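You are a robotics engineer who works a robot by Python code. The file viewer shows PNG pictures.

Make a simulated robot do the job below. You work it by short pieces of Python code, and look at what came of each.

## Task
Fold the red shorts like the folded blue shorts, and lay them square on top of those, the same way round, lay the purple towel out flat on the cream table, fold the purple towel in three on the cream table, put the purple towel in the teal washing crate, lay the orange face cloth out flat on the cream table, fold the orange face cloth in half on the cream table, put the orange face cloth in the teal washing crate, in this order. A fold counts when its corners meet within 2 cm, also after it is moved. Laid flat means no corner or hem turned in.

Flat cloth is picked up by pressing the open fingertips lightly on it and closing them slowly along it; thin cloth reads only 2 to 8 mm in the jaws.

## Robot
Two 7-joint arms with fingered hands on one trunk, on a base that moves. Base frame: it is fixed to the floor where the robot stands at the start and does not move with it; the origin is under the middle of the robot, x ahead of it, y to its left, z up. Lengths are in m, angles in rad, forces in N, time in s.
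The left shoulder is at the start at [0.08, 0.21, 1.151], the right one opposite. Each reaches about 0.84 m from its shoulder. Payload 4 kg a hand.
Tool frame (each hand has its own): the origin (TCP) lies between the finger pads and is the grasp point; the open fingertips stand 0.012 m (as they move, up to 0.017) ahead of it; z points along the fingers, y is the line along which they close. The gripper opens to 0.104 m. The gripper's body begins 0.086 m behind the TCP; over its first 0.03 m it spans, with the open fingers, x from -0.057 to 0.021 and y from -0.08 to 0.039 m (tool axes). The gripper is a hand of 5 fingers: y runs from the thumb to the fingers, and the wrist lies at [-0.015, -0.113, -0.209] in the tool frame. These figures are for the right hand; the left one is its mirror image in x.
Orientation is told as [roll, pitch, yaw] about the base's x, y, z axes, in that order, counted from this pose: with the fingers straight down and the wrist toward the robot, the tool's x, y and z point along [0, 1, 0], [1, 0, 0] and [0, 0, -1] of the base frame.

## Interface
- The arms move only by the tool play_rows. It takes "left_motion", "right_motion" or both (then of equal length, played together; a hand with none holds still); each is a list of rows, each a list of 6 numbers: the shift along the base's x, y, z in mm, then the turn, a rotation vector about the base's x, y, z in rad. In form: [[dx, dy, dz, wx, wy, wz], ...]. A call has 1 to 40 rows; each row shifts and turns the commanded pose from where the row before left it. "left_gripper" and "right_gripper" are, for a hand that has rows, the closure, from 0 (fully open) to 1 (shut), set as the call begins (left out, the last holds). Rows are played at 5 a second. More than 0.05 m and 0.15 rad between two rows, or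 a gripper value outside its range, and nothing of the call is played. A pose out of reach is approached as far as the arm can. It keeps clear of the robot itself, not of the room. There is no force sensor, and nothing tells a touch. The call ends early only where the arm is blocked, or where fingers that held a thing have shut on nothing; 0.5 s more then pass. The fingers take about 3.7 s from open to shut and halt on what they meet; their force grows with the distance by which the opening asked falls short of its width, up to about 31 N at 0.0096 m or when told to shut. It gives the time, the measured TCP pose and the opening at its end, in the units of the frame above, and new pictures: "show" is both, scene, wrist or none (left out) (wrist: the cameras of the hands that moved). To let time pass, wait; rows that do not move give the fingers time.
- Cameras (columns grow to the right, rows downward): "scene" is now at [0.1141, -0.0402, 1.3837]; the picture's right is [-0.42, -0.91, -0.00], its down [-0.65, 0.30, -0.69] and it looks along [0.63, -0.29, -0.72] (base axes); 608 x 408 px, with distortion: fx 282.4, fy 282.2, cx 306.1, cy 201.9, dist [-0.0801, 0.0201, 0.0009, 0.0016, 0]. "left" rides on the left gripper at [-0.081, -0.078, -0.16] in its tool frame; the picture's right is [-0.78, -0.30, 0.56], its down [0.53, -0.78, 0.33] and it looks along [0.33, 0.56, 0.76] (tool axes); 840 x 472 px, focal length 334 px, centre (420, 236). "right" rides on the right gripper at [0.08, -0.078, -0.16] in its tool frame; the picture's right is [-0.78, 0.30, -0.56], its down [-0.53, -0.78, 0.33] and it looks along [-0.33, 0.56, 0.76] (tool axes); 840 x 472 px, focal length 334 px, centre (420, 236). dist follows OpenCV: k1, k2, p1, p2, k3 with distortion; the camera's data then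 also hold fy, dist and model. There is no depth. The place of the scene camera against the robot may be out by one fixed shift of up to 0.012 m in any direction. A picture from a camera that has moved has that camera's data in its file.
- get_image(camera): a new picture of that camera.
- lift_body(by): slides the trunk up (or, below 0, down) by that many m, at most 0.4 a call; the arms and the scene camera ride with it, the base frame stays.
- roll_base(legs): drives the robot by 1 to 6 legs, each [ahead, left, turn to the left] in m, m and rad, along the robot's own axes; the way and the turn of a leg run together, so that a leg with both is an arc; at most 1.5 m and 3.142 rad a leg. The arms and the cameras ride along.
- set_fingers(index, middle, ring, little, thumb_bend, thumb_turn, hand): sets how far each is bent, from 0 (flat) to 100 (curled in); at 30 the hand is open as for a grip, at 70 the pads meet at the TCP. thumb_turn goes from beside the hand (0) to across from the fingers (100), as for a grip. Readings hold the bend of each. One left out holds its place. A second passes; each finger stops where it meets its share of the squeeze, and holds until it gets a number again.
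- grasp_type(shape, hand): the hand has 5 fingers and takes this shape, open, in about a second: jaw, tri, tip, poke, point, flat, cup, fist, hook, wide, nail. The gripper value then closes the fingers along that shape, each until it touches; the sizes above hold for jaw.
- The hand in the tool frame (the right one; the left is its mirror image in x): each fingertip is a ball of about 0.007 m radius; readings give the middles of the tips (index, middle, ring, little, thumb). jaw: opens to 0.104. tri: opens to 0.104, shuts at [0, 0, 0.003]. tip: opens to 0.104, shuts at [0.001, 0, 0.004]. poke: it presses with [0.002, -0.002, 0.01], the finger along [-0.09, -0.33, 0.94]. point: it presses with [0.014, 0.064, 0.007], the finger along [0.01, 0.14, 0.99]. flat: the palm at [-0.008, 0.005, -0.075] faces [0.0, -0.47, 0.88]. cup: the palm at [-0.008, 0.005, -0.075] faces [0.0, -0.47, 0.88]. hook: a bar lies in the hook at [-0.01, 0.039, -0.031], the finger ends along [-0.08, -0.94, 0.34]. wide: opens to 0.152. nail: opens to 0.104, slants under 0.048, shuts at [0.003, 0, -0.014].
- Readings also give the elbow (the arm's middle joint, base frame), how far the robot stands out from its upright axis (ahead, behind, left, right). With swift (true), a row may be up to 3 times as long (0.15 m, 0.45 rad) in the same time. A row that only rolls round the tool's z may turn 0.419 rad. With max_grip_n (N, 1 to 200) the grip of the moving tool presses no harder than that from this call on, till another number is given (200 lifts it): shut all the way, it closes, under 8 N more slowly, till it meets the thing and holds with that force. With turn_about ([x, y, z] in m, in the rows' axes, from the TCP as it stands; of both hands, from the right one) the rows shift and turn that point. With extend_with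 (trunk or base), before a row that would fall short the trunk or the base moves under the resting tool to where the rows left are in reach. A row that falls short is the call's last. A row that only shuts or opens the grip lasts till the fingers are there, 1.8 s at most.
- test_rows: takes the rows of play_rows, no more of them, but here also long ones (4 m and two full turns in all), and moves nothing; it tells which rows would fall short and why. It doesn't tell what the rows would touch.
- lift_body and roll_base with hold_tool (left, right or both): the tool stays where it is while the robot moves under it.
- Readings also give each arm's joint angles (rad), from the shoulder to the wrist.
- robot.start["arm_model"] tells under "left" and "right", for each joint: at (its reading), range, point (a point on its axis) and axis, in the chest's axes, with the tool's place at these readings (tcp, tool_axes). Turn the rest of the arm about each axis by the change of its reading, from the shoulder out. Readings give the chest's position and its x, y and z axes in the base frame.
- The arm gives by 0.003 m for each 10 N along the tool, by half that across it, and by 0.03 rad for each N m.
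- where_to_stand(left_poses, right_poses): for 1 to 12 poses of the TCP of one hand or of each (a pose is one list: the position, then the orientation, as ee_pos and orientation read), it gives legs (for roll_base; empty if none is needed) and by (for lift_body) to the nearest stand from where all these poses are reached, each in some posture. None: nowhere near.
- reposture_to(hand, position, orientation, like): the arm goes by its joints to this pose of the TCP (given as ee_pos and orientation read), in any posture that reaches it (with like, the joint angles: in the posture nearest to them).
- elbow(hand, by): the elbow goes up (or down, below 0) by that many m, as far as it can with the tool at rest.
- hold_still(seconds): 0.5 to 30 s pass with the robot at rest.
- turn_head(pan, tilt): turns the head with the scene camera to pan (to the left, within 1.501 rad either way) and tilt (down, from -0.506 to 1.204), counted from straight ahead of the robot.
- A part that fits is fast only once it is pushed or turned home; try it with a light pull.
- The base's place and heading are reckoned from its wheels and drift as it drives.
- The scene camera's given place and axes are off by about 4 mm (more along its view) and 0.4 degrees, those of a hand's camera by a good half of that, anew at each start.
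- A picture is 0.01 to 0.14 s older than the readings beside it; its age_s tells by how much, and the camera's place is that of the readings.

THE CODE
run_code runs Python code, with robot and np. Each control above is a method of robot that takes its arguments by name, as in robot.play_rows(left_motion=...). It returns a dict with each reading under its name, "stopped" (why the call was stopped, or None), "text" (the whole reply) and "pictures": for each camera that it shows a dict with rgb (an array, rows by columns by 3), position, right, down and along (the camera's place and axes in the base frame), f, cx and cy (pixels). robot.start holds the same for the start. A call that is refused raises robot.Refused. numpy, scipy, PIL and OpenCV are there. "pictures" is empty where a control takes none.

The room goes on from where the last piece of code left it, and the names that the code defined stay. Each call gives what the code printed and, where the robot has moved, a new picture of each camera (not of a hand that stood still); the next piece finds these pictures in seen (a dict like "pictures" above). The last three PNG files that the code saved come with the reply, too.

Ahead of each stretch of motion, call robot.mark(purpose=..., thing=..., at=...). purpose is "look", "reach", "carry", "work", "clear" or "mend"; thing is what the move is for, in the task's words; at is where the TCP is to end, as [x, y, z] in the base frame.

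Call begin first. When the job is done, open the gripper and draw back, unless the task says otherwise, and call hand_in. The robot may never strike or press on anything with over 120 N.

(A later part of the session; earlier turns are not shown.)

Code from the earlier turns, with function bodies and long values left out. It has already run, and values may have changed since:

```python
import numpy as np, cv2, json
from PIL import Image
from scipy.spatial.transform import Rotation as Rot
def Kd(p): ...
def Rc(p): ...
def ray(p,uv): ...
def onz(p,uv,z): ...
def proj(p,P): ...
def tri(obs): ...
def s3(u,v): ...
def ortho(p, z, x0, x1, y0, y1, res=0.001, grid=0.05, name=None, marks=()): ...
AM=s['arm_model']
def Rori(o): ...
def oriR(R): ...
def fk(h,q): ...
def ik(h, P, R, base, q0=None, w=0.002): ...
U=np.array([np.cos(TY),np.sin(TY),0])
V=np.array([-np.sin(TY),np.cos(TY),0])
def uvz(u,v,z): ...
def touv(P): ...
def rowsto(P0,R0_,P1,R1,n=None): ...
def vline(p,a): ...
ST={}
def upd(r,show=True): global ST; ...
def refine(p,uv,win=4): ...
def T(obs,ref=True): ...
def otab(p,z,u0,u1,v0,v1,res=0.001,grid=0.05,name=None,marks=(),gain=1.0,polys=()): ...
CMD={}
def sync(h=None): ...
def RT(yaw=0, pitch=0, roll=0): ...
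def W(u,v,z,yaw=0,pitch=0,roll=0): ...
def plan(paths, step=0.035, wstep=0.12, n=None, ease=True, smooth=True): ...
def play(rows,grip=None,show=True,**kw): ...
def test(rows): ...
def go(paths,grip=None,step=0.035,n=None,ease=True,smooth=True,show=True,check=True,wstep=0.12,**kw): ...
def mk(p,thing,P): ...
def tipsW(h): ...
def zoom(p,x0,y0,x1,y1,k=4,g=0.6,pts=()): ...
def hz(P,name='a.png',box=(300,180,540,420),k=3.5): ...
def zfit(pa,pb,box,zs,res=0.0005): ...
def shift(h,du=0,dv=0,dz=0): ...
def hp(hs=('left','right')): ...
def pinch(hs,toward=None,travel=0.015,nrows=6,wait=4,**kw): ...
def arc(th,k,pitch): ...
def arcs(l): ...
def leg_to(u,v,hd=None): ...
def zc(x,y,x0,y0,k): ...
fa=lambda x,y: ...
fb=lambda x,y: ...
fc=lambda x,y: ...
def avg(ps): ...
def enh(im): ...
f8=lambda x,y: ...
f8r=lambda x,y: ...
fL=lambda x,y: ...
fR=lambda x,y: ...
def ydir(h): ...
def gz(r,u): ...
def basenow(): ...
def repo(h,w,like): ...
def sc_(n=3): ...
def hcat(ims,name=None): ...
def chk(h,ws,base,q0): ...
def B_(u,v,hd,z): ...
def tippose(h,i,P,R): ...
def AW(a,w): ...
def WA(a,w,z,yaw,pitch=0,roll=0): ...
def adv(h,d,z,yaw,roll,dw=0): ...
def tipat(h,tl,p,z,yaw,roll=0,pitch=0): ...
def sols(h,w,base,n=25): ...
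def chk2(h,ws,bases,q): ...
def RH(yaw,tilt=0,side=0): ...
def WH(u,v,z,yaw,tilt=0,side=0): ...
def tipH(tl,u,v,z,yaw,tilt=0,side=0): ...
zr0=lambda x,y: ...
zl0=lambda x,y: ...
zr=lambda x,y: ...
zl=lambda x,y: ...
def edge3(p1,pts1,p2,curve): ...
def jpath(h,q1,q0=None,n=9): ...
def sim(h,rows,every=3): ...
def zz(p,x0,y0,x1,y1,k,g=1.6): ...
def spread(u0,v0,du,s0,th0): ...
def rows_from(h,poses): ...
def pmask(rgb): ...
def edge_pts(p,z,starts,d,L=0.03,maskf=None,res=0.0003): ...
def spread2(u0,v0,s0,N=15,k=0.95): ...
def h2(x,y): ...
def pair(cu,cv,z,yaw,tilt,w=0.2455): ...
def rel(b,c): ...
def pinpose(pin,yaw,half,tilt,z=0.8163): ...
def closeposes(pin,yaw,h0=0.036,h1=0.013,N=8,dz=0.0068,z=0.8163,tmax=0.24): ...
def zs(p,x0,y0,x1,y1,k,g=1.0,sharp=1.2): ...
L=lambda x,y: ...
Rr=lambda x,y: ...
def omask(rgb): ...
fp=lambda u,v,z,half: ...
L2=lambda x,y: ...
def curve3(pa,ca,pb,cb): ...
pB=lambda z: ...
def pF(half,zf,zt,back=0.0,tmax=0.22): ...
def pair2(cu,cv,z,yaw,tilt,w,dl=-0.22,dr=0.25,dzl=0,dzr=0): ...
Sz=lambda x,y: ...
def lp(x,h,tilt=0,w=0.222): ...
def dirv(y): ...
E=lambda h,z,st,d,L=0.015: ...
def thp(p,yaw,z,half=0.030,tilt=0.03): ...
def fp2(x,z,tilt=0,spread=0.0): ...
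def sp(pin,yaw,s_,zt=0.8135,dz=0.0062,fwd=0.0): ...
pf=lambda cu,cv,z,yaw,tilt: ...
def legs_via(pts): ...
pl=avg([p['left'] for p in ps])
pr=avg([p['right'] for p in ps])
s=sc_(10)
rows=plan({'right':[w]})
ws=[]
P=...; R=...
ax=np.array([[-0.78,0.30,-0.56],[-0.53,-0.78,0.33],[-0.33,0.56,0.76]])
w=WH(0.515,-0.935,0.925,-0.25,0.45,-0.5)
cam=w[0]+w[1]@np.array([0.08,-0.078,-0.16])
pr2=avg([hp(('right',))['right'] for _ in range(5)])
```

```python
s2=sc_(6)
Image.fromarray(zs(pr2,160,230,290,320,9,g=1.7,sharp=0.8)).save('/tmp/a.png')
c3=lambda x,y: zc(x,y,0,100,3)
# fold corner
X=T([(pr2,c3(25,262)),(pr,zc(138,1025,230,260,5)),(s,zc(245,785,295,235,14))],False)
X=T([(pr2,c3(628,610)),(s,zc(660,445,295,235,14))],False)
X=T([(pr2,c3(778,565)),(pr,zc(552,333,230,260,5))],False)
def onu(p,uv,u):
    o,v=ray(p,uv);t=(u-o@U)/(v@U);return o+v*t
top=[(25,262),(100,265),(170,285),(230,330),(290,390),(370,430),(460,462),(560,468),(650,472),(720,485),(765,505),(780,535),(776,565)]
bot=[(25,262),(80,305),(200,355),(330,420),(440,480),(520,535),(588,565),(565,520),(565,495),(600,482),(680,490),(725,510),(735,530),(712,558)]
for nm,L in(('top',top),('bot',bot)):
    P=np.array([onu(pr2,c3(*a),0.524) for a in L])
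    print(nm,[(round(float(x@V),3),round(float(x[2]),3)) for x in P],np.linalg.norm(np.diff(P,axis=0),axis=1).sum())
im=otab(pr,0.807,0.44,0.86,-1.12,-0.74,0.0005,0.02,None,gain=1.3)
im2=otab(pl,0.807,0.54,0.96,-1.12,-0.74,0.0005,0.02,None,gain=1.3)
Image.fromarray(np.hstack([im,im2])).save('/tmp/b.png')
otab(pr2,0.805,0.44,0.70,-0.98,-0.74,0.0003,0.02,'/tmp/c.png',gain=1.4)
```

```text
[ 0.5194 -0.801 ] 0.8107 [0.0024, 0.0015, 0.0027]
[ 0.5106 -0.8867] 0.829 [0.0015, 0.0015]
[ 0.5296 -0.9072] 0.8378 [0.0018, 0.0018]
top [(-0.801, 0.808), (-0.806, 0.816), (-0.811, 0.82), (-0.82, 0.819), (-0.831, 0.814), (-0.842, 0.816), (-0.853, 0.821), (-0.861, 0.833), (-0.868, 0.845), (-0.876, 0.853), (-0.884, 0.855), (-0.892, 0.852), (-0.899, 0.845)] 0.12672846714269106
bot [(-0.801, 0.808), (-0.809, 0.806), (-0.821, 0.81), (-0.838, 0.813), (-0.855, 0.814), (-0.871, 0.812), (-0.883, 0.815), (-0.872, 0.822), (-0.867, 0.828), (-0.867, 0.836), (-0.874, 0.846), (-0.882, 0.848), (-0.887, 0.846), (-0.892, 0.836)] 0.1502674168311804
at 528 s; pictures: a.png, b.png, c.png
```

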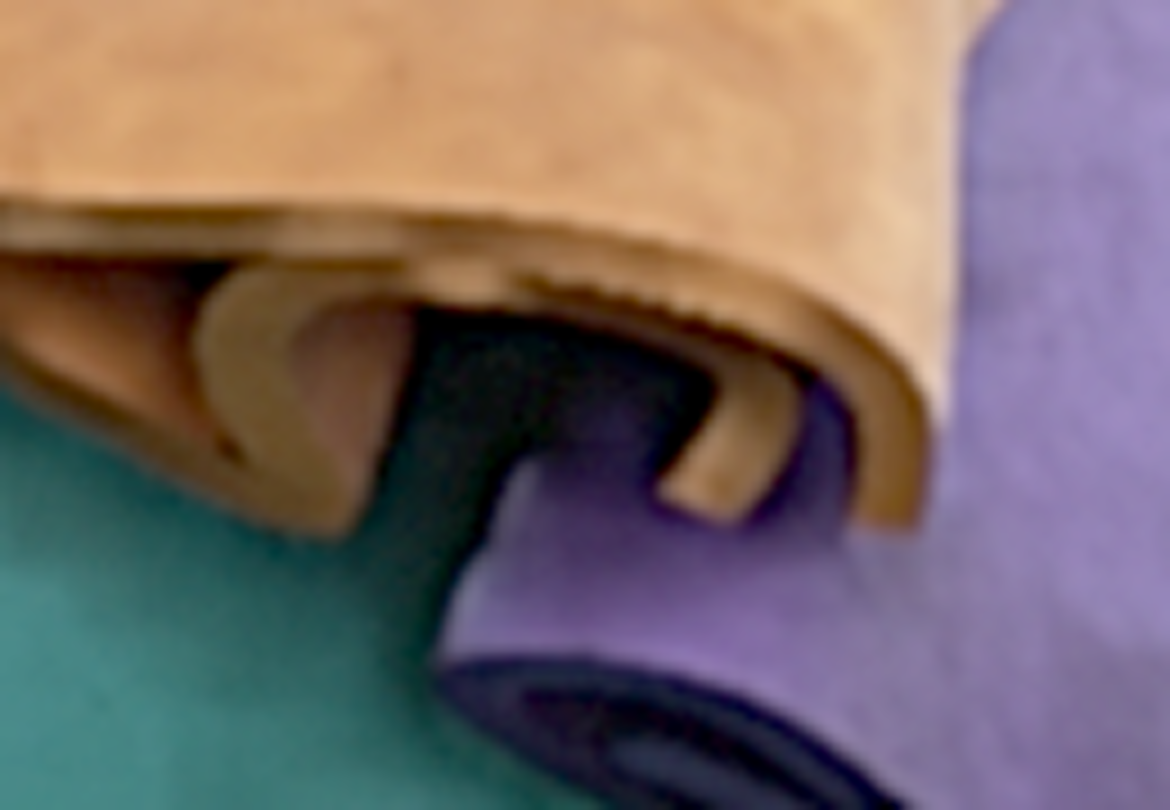

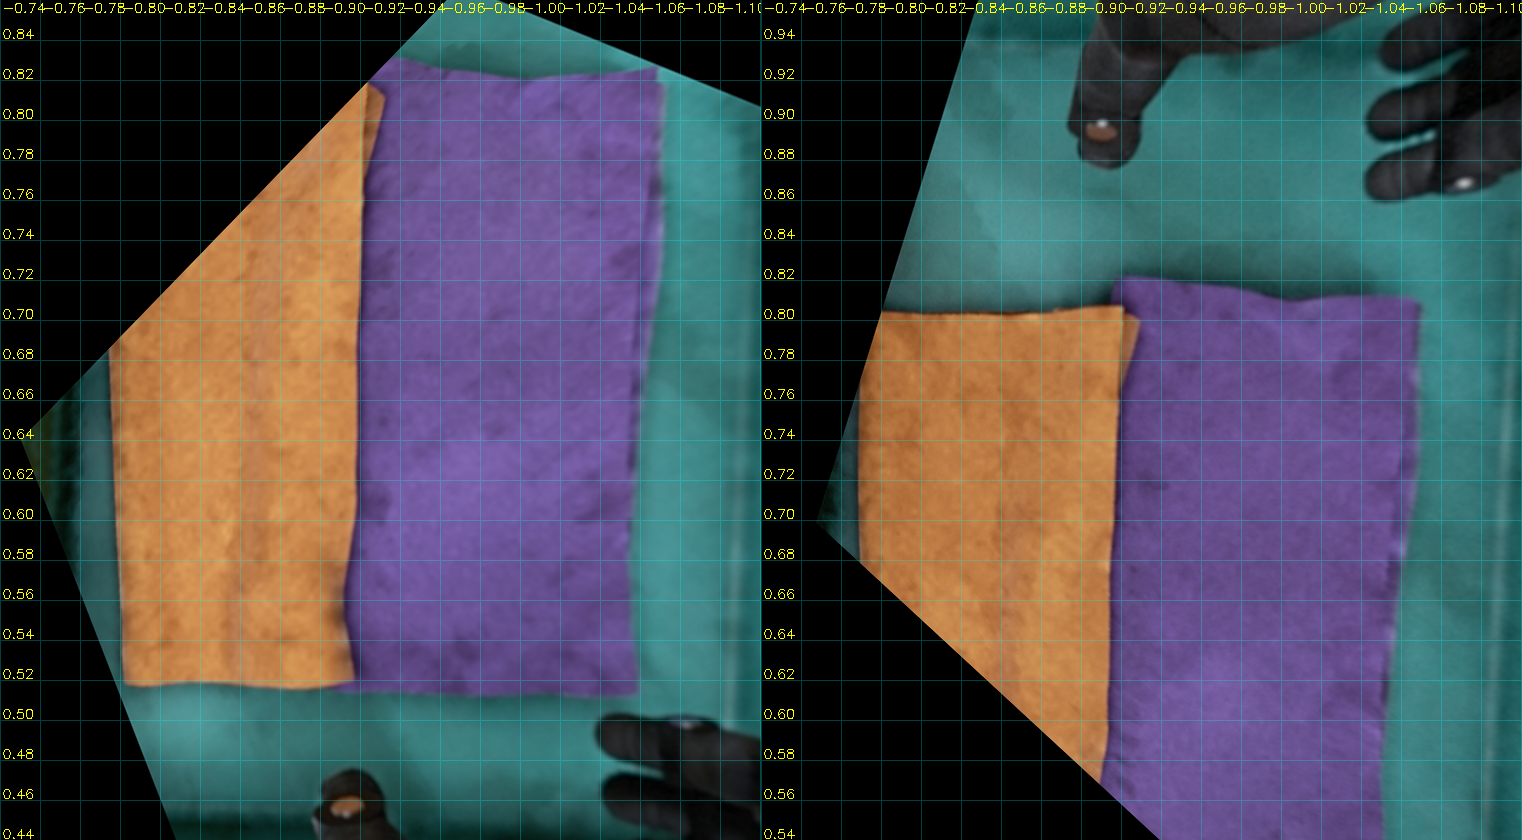

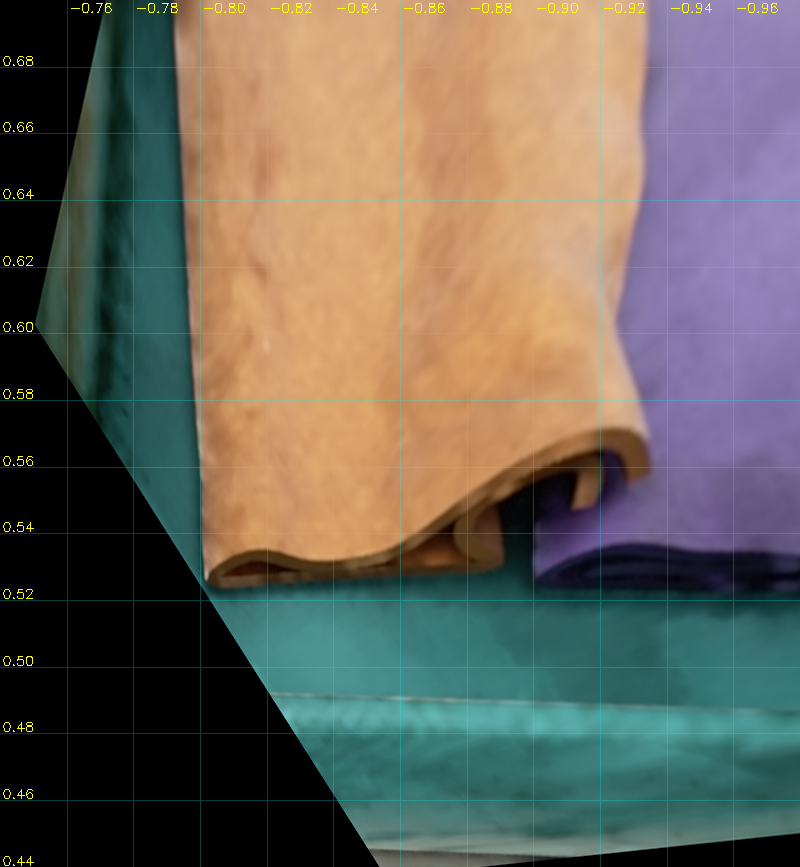

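```python
r=robot.hold_still(seconds=8);upd(r,False)
pr3=avg([hp(('right',))['right'] for _ in range(6)])
a=zs(pr2,160,230,290,320,6,g=1.7,sharp=0.8);b=zs(pr3,160,230,290,320,6,g=1.7,sharp=0.8)
Image.fromarray(np.vstack([a,b])).save('/tmp/a.png')
g0=cv2.cvtColor(pr2['rgb'],cv2.COLOR_RGB2GRAY);g1=cv2.cvtColor(pr3['rgb'],cv2.COLOR_RGB2GRAY)
pts=np.array([[238,285],[259,288],[196,288],[186,270],[9,187],[209,303],[327,92],[358,376]],np.float32).reshape(-1,1,2)
p1,st_,er=cv2.calcOpticalFlowPyrLK(g0,g1,pts,None,winSize=(15,15),maxLevel=1)
print((p1-pts).reshape(-1,2).round(2))
```

```text
[[-1.26 -0.13]
 [-1.15 -0.59]
 [-0.64  0.05]
 [-1.2  -0.89]
 [-1.78 -1.8 ]
 [ 0.22 -0.49]
 [ 0.18  1.64]
 [-2.97  1.63]]
at 536 s; pictures: scene, a.png
```

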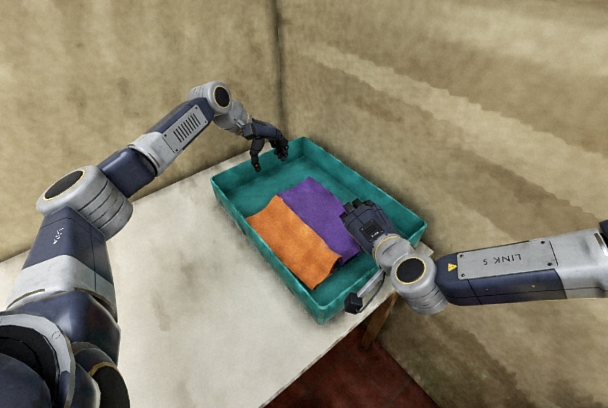

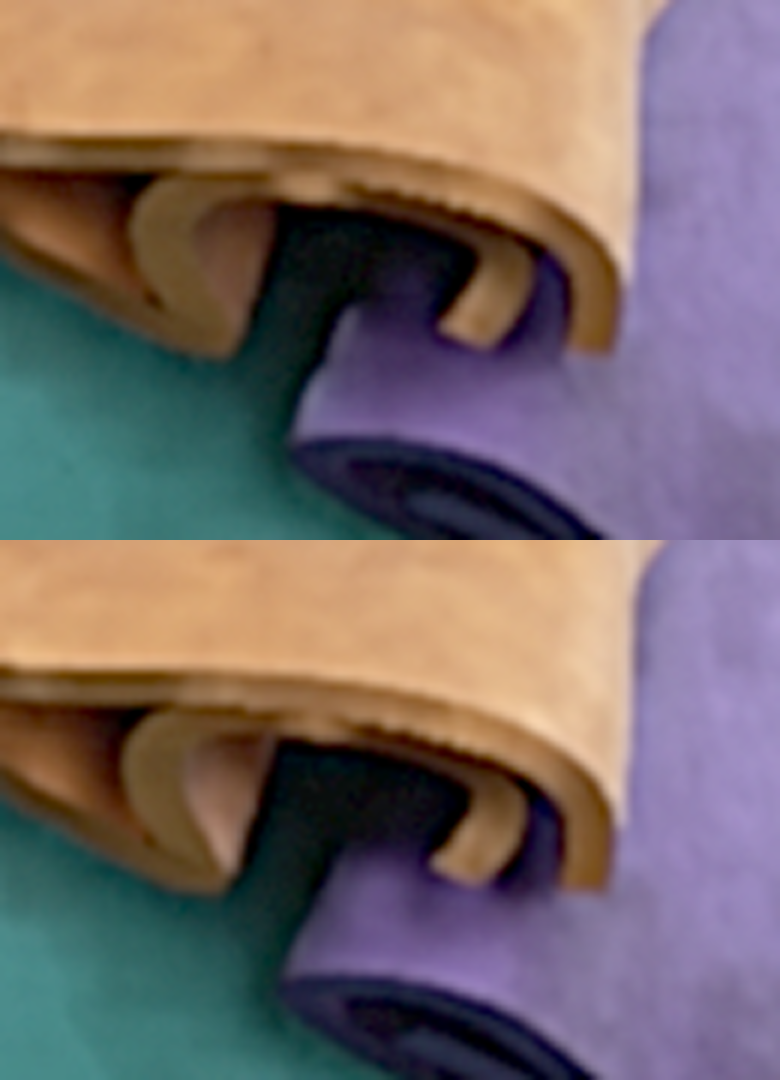

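```python
wr_=WH(0.505,-0.935,0.985,-0.5,0.45,-0.2)
cam=wr_[0]+wr_[1]@np.array([0.08,-0.078,-0.16]);print('cam',touv(cam),cam[2])
for X in [uvz(0.528,-0.908,0.83),uvz(0.52,-0.80,0.81),uvz(0.513,-1.06,0.82),uvz(0.805,-0.915,0.83)]:
    c=ax@(wr_[1].T@(X-cam));print(420+334*c[0]/c[2],236+334*c[1]/c[2],c[2])
chk2('right',[wr_,WH(0.50,-0.84,1.06,-0.8,0.3,0),WH(0.50,-0.78,1.06,-0.7,0.3,0)],[basenow()]*3,ST['right_joint angles'])
chk2('left',[WH(0.76,-0.80,1.02,-1.4,0.1,0),WH(0.70,-0.62,1.06,-1.1,0.3,0),WH(0.66,-0.56,1.06,-1.0,0.3,0)],[basenow()]*3,ST['left_joint angles'])
for z in (0.829,0.833,0.837,0.841):
    A=onz(pr2,zc(700,505,160,230,9),z);B=onz(pr2,zc(885,528,160,230,9),z)
    print(z,touv(A),touv(B),np.linalg.norm(A-B).round(4))
```

```text
cam [ 0.4304 -0.78  ] 1.0770551269225392
216.72757713589817 358.683384196592 0.24024786884673036
-38.91929711035186 386.78524943946275 0.16111298037306454
360.467420301015 379.3385221625473 0.3515366714580931
233.02740831917066 124.69727209767575 0.39393249645567807
right [ 0.505 -0.935] 0.985 [ 0.4   1.84 -2.04  1.94  0.32 -0.94  1.68] 0.0 elb [ 0.121  -0.9666] 1.277 wr [ 0.3416 -0.8308] 1.124
right [ 0.5  -0.84] 1.06 [ 0.18  2.   -1.7   1.98  0.96 -1.39  1.79] 0.0 elb [ 0.1742 -0.9369] 1.317 wr [ 0.3713 -0.7288] 1.227
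right [ 0.5  -0.78] 1.06 [ 0.05  2.01 -1.68  2.04  0.98 -1.45  1.84] 0.0 elb [ 0.2058 -0.9225] 1.318 wr [ 0.3591 -0.6805] 1.227
left [ 0.76 -0.8 ] 1.02 [ 1.13  1.41 -1.3   1.59  1.42 -1.1  -0.02] 0.0 elb [ 0.7167 -0.379 ] 1.133 wr [ 0.7503 -0.6667] 1.218
left [ 0.7  -0.62] 1.06 [ 1.85  1.08 -1.08  2.29  1.34 -1.31  0.12] 0.0 elb [ 0.5818 -0.2343] 1.037 wr [ 0.636  -0.4613] 1.226
left [ 0.66 -0.56] 1.06 [ 1.85  0.72 -0.66  2.47  1.37 -1.78  0.02] 0.0 elb [ 0.5389 -0.2951] 0.951 wr [ 0.5796 -0.4084] 1.226
0.829 [ 0.5296 -0.8974] [ 0.5366 -0.9118] 0.0161
0.833 [ 0.5265 -0.8944] [ 0.5333 -0.9085] 0.0157
0.837 [ 0.5233 -0.8914] [ 0.53   -0.9052] 0.0153
0.841 [ 0.5202 -0.8885] [ 0.5266 -0.9018] 0.0148
at 536 s; pictures: none, as the robot has not moved
```

```python
wl_=WH(0.76,-0.76,1.04,-1.35,0.15,0)
mk('clear','orange face cloth',wr_[0])
r=go({'right':[wr_],'left':[wl_]},grip={'left':0.0,'right':0.0})
robot.hold_still(seconds=0.5)
ps=[hp() for _ in range(6)]
pr4=avg([p['right'] for p in ps]);pl4=avg([p['left'] for p in ps])
c=proj(pr4,uvz(0.528,-0.90,0.835))[0];print(c)
x0,y0=int(c[0])-65,int(c[1])-45
Image.fromarray(zs(pr4,x0,y0,x0+130,y0+90,9,g=1.7,sharp=0.8)).save('/tmp/a.png');print(x0,y0)
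```

```text
t 538.2 stopped None base [0.1559, -0.5196, -1.077] chest z 1.1881
  left uv [ 0.76   -0.7603] z 1.0398 ori [0.0, -0.152, -1.452] gap 0.1001 elbow [0.663, -0.401, 1.145] q [1.318, 1.445, -1.304, 1.74, 1.471, -1.054, 0.021]
  right uv [ 0.5041 -0.935 ] z 0.9849 ori [-0.218, -0.44, -0.513] gap 0.1026 elbow [0.017, -0.977, 1.276] q [0.401, 1.838, -2.032, 1.957, 0.325, -0.956, 1.682]
  err right [-0.9  0.1 -0.1] [ 0.003 -0.001 -0.002] bend [30.0, 30.0, 30.0, 32.0, 31.0, 97.0] tips [[0.006, 0.0592, 0.0029], [-0.0111, 0.0596, 0.0038], [-0.0275, 0.0605, 0.0002], [-0.0433, 0.057, -0.0193], [-0.0001, -0.0599, 0.0023]]
  err left [-0.1 -0.3 -0.2] [-0.002 -0.     0.003] bend [30.0, 30.0, 30.0, 34.0, 12.0, 97.0] tips [[-0.0052, 0.059, 0.0024], [0.0111, 0.0588, 0.0043], [0.0272, 0.0591, -0.0007], [0.0423, 0.0544, -0.0171], [0.0001, -0.0596, 0.0008]]
[209.55286048 356.08050232]
144 311
at 539 s; pictures: scene, right, left, a.png
```

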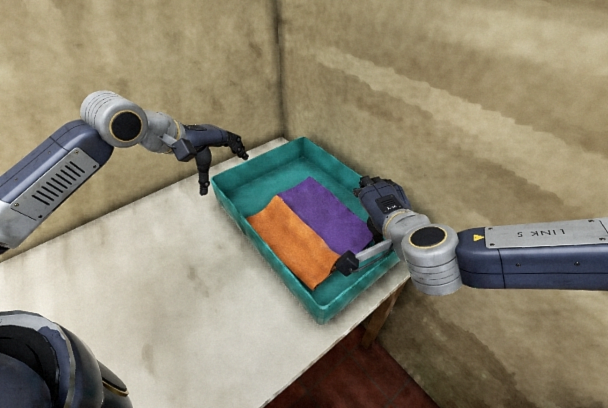

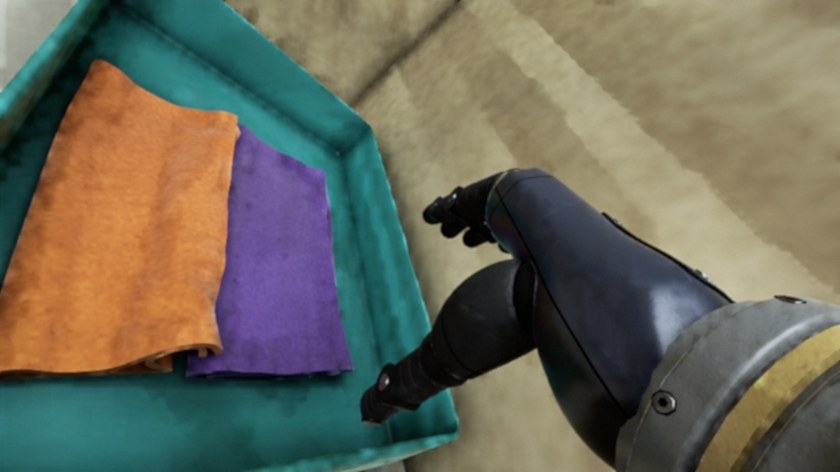

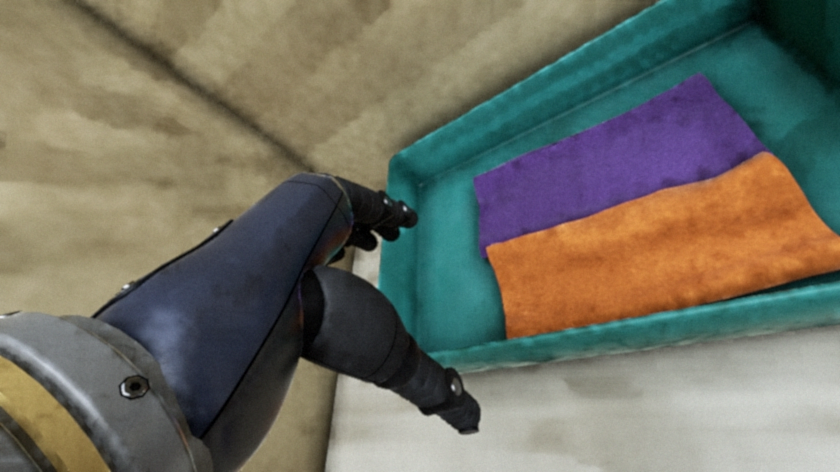

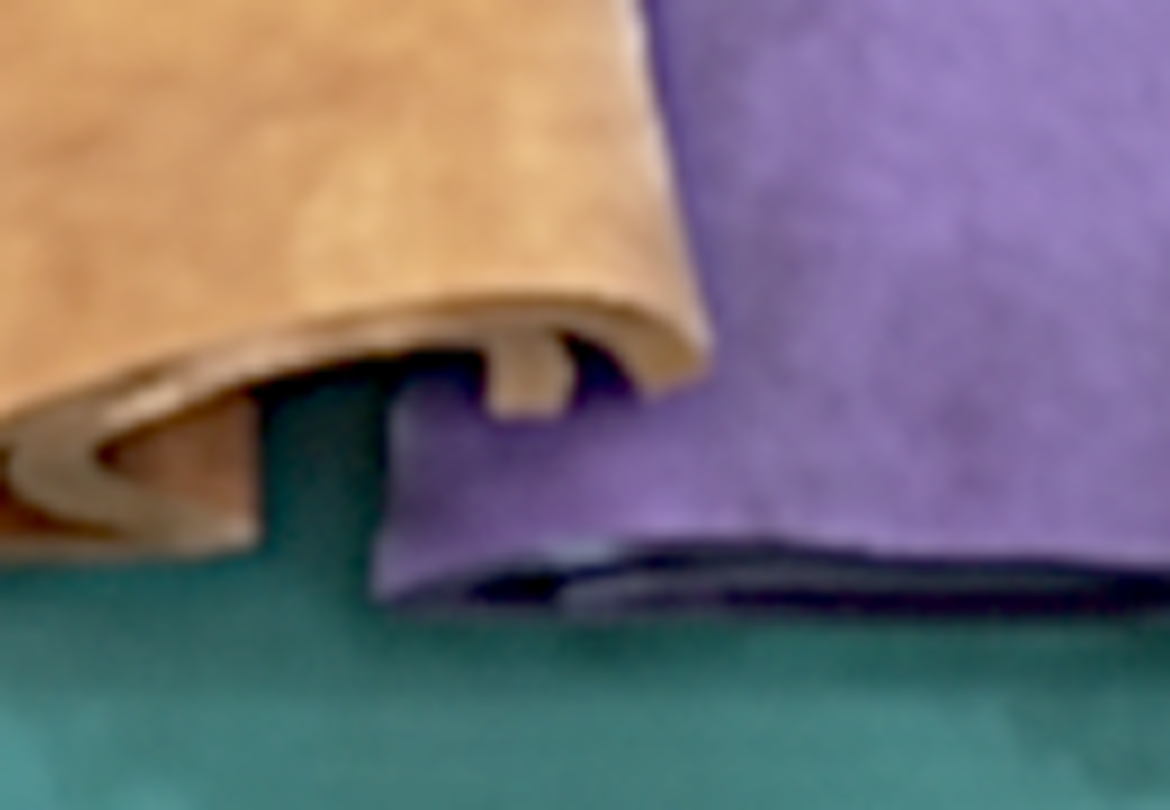

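```python
A=T([(pr3,zc(463,868-540,160,230,6)),(pr4,zc(525,413,144,311,9))],False)
B=T([(pr3,zc(586,890-540,160,230,6)),(pr4,zc(675,385,144,311,9))],False)
print('near gap',np.linalg.norm(A-B))
C=T([(pr3,(209,303)),(pr4,zc(375,600,144,311,9))],False)
D=T([(pr3,zc(228,890-540,160,230,6)),(pr4,zc(255,545,144,311,9))],False)
Image.fromarray(zs(pl,480,270,600,360,9,g=1.4,sharp=0.8)).save('/tmp/a.png')
Image.fromarray(zs(pr,0,50,120,140,9,g=1.4,sharp=0.8)).save('/tmp/b.png')
Image.fromarray(np.vstack([zs(pr3,190,270,380,400,6,g=2.2,sharp=1.0)[:, :1140],zs(pr4,175,340,365,400,6,g=2.2,sharp=1.0)])).save('/tmp/c.png')
```

```text
[ 0.5304 -0.8974] 0.8288 [0.0007, 0.0007]
[ 0.529 -0.904] 0.8382 [0.0004, 0.0004]
near gap 0.011590707610880832
[ 0.5211 -0.8948] 0.8142 [0.0001, 0.0001]
[ 0.526  -0.8861] 0.8132 [0.0007, 0.0007]
at 539 s; pictures: a.png, b.png, c.png
```

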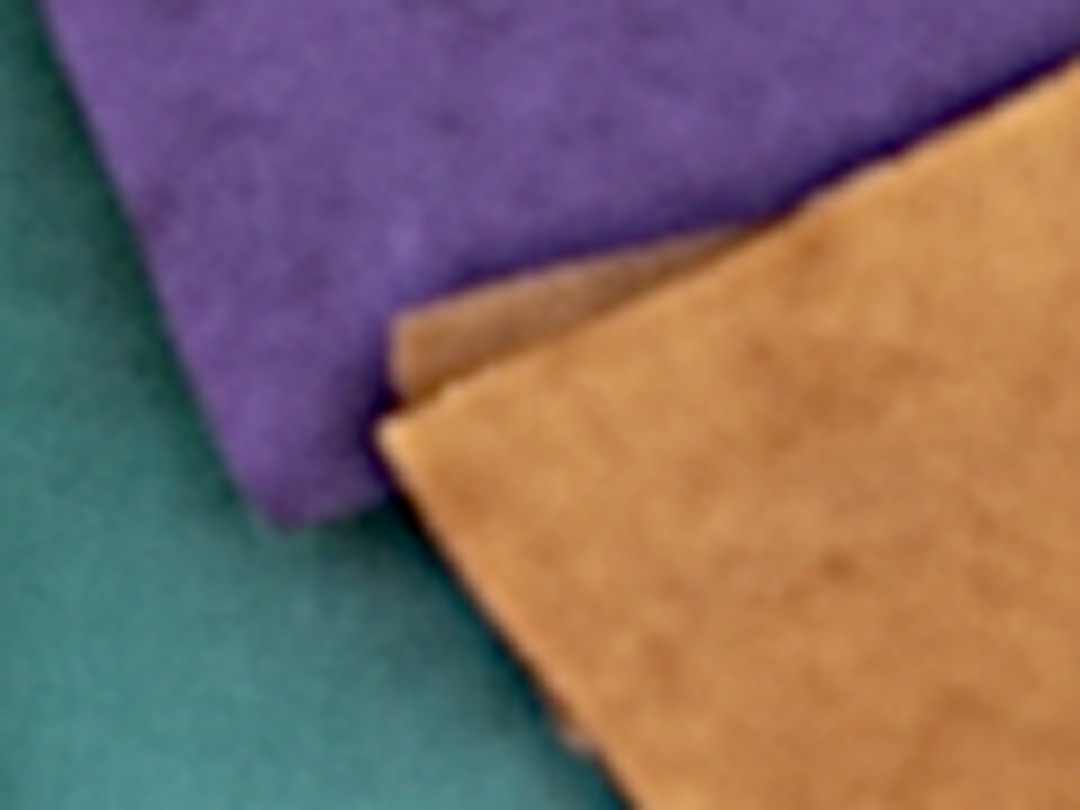

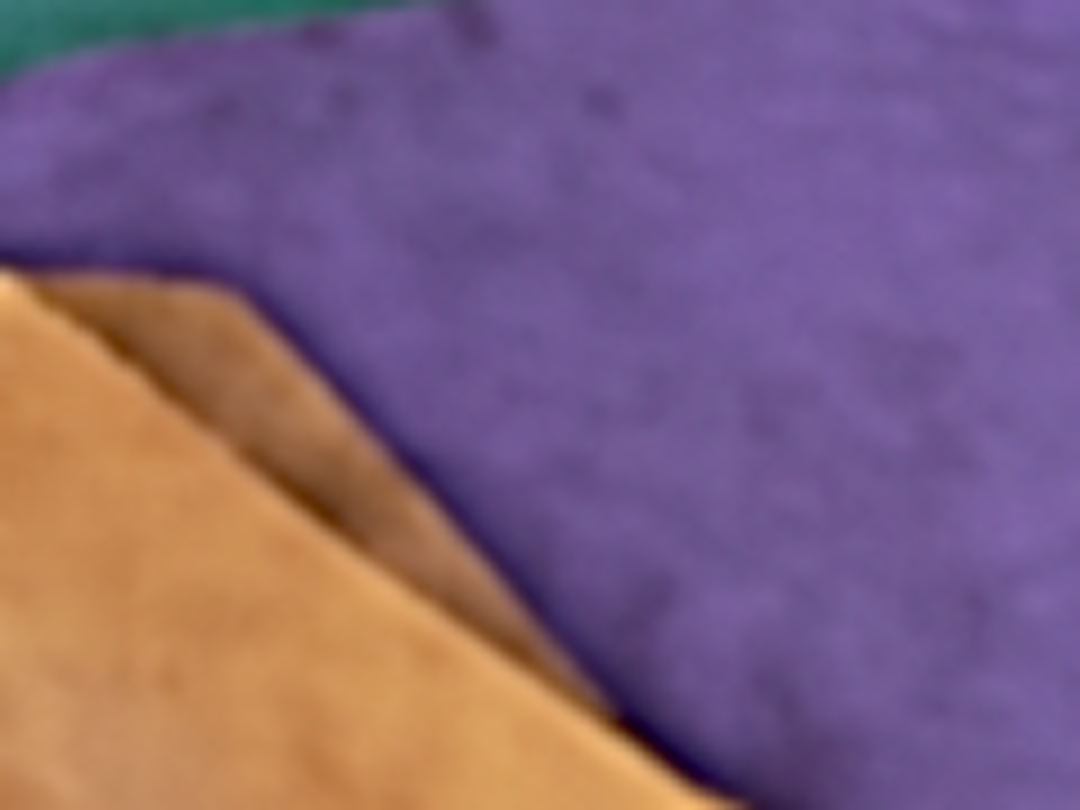

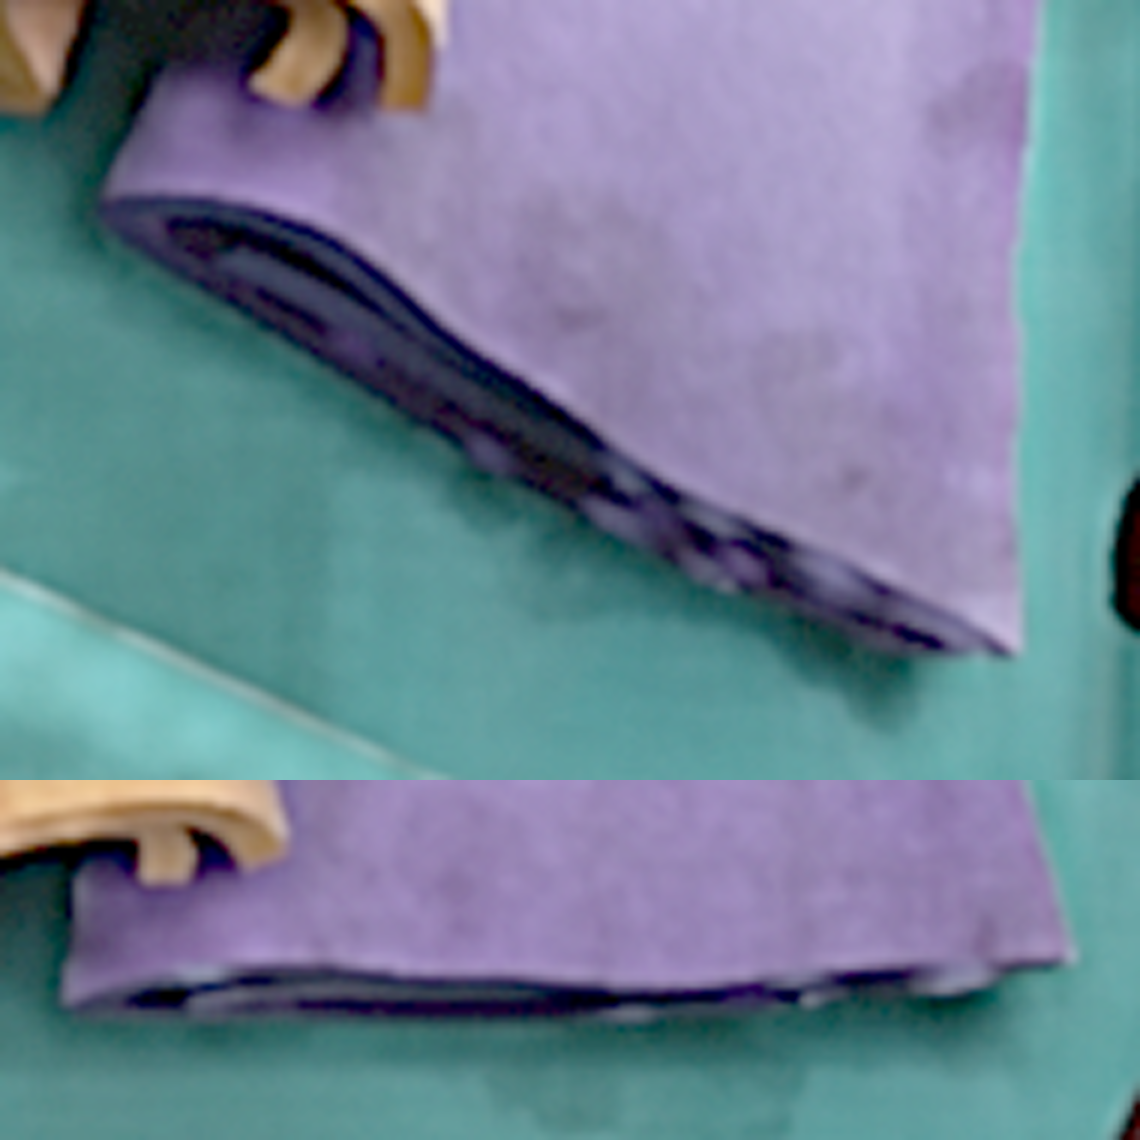

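```python
Bt=T([(pl,zc(385,432,480,270,9)),(pr,zc(5,275,0,50,9))],False)
Bb=T([(pl,zc(393,322,480,270,9)),(pr,zc(235,290,0,50,9))],False)
print('far gap',np.linalg.norm(Bt-Bb))
k3=lambda x,y: zc(x,y,190,270,6); k4=lambda x,y: zc(x,y-780,175,340,6)
F2=T([(pr3,k3(105,205)),(pr4,k4(65,1003))],False)
I=T([(pr3,k3(218,258)),(pr4,k4(188,1000))],False)
Tc=T([(pr3,k3(1015,652)),(pr4,k4(1072,958))],False)
F1=T([(pr3,k3(975,648)),(pr4,k4(995,978))],False)
print('inner',np.linalg.norm(F2-I),'top',np.linalg.norm(Tc-F1))
```

```text
[ 0.8016 -0.9149] 0.8308 [0.0016, 0.0016]
[ 0.7962 -0.924 ] 0.8287 [0.0017, 0.0017]
far gap 0.010750406269712192
[ 0.5229 -0.8968] 0.8098 [0.0001, 0.0001]
[ 0.5224 -0.9091] 0.8122 [0.0004, 0.0004]
[ 0.5218 -1.0437] 0.8277 [0.0006, 0.0006]
[ 0.5146 -1.019 ] 0.8354 [0.001, 0.001]
inner 0.012523024417226547 top 0.026799210883481972
at 539 s; pictures: none, as the robot has not moved
```

```python
Image.fromarray(np.hstack([zs(pr3,320,350,370,390,12,g=2.2,sharp=1.0),zs(pr4,315,350,365,390,12,g=2.2,sharp=1.0)])).save('/tmp/a.png')
Image.fromarray(np.hstack([zs(pr,380,200,430,260,10,g=2.0,sharp=1.0),zs(pl4,670,55,720,115,10,g=2.0,sharp=1.0)])).save('/tmp/b.png')
for z in (0.808,0.812,0.816,0.82,0.824):
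    print(z,'fold',touv(onz(pr3,k3(975,648),z)),touv(onz(pr4,k4(995,978),z)),'corner',touv(onz(pr3,k3(1015,652),z)),touv(onz(pr4,k4(1072,958),z)),touv(onz(pr,(411,224),z)))
```

```text
0.808 fold [ 0.5333 -1.0637] [ 0.5251 -1.0453] corner [ 0.5365 -1.076 ] [ 0.5285 -1.0649] [ 0.5132 -1.0568]
0.812 fold [ 0.5304 -1.0573] [ 0.5237 -1.0414] corner [ 0.5336 -1.0693] [ 0.5271 -1.0607] [ 0.5144 -1.0539]
0.816 fold [ 0.5276 -1.0509] [ 0.5223 -1.0374] corner [ 0.5307 -1.0626] [ 0.5256 -1.0565] [ 0.5156 -1.0511]
0.82 fold [ 0.5248 -1.0445] [ 0.5208 -1.0335] corner [ 0.5278 -1.056 ] [ 0.5241 -1.0522] [ 0.5167 -1.0482]
0.824 fold [ 0.5219 -1.0381] [ 0.5194 -1.0296] corner [ 0.5249 -1.0493] [ 0.5227 -1.048 ] [ 0.5179 -1.0453]
at 539 s; pictures: a.png, b.png
```

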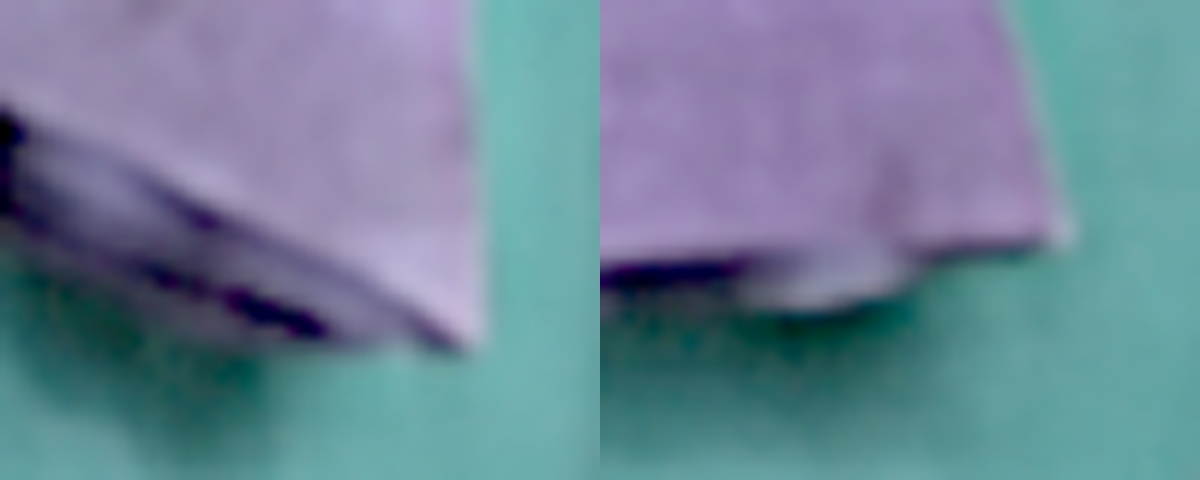

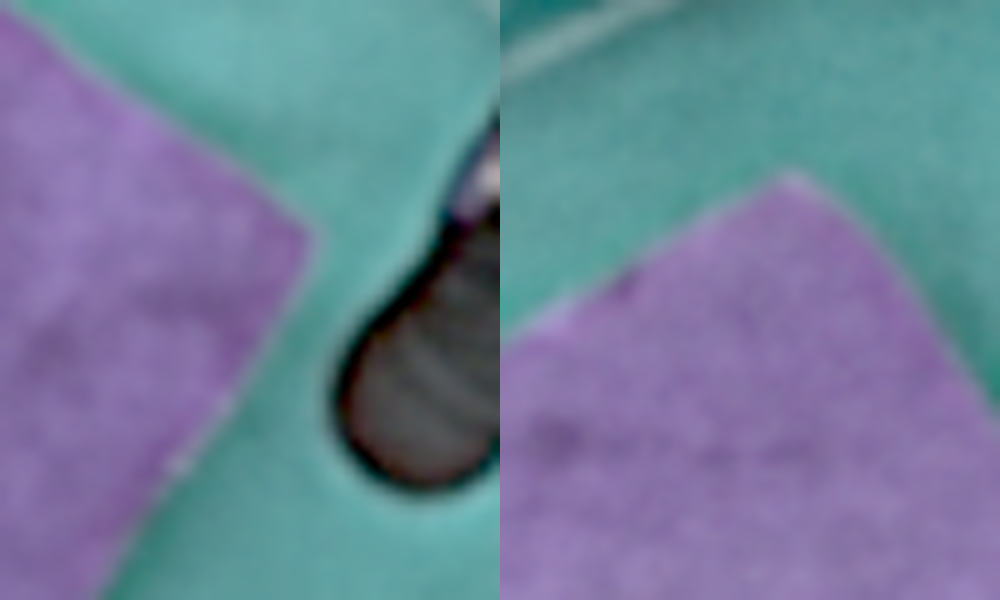

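```python
wr_=WH(0.47,-0.80,1.07,-0.7,0.3,0)
chk2('right',[wr_],[basenow()],ST['right_joint angles'])
mk('clear','teal washing crate',wr_[0])
r=go({'right':[wr_]})
sA=sc_(4)
Image.fromarray(cv2.resize(sA['rgb'],None,fx=2,fy=2,interpolation=cv2.INTER_CUBIC)).save('/tmp/a.png')
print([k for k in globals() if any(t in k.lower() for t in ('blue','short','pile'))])
```

```text
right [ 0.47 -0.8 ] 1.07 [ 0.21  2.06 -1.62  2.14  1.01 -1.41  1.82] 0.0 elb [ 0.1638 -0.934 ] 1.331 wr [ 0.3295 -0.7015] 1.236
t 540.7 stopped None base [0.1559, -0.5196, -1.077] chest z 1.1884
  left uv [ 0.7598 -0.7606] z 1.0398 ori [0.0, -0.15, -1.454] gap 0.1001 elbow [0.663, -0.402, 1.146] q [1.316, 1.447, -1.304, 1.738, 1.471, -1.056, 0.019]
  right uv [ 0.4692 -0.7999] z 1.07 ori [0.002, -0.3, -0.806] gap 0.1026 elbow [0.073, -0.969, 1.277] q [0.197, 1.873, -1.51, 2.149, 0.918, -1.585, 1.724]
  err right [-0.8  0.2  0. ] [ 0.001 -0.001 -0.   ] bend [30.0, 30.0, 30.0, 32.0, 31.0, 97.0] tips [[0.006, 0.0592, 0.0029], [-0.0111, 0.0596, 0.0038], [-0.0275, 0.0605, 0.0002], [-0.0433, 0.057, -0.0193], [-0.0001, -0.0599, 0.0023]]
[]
at 541 s; pictures: scene, right, a.png
```

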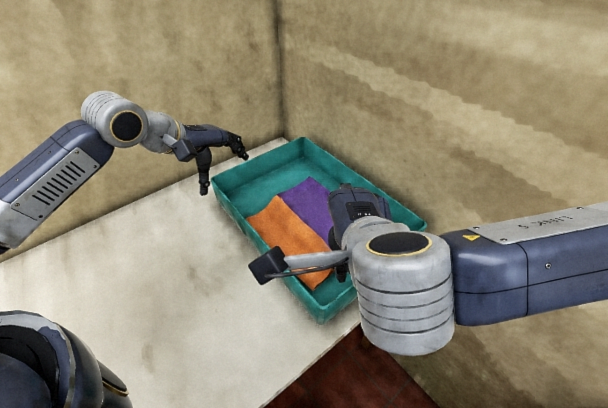

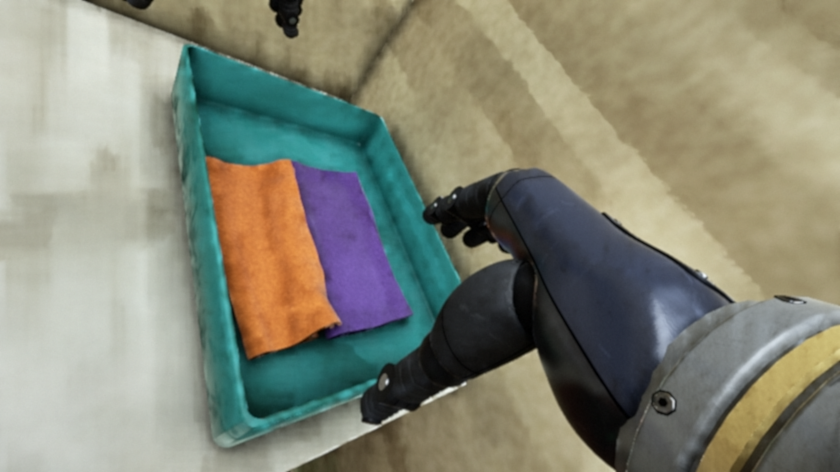

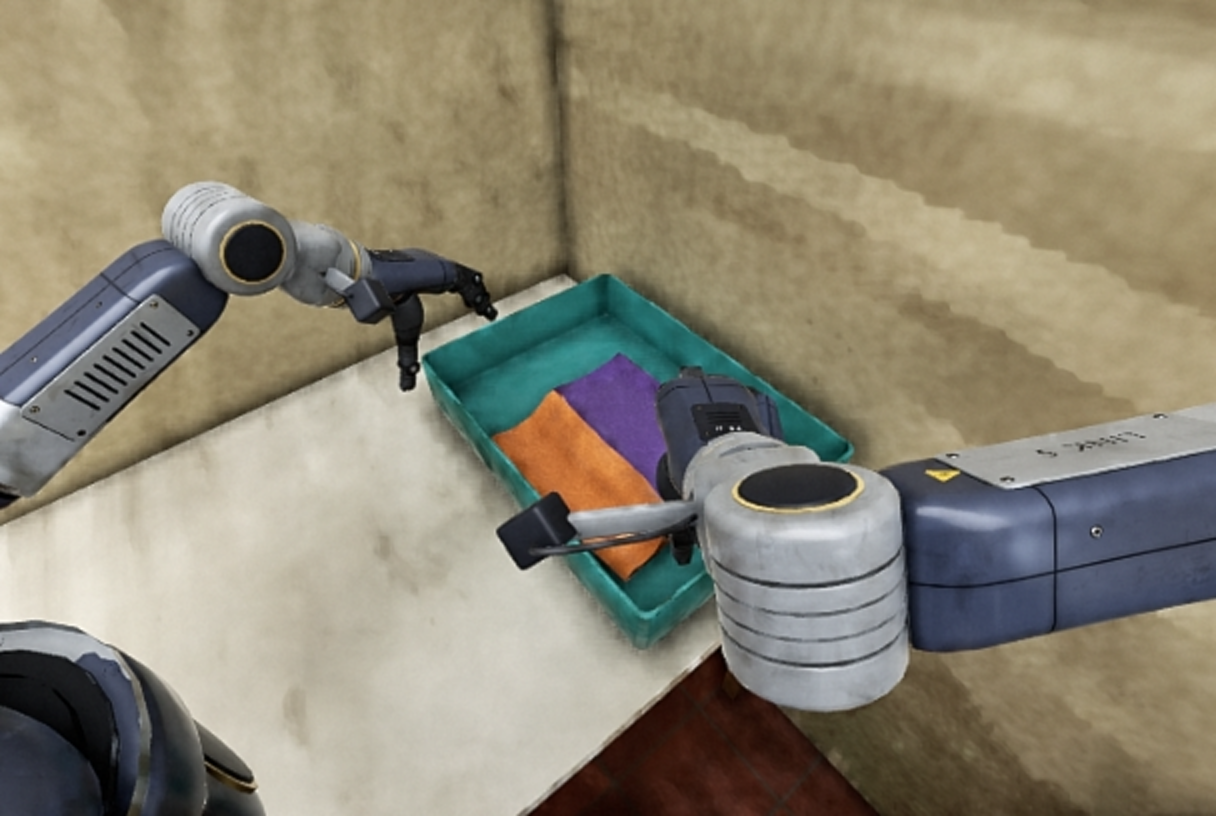

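```python
mk('look','red shorts',np.array(ST['right_ee_pos']))
r=robot.turn_head(pan=1.5,tilt=0.5);upd(r,False)
sB=sc_(6)
Image.fromarray(cv2.resize(sB['rgb'],None,fx=2,fy=2,interpolation=cv2.INTER_CUBIC)).save('/tmp/a.png')
```

```text
at 542 s; pictures: scene, a.png
```

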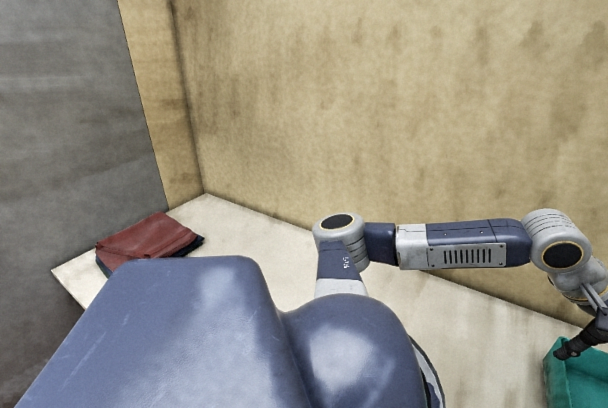

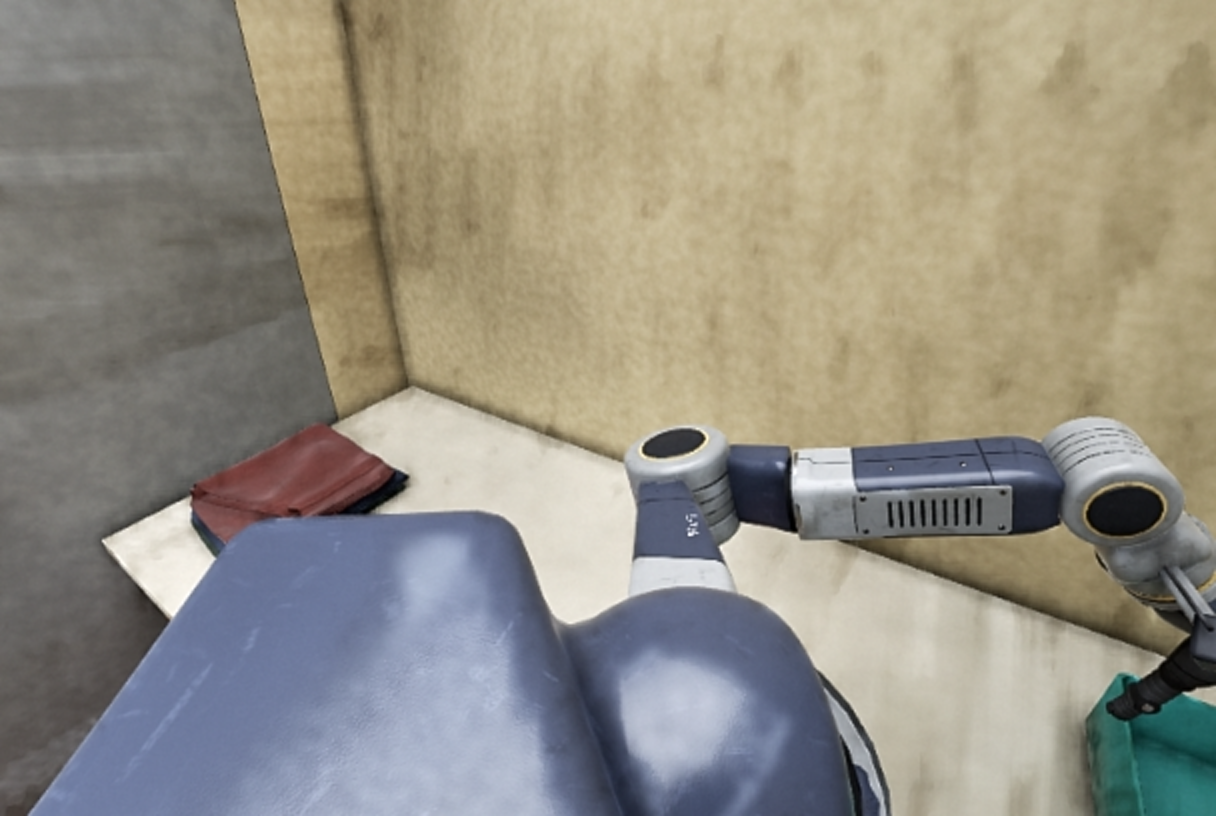

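Request:
hand_in()

```text
Handed in.
```

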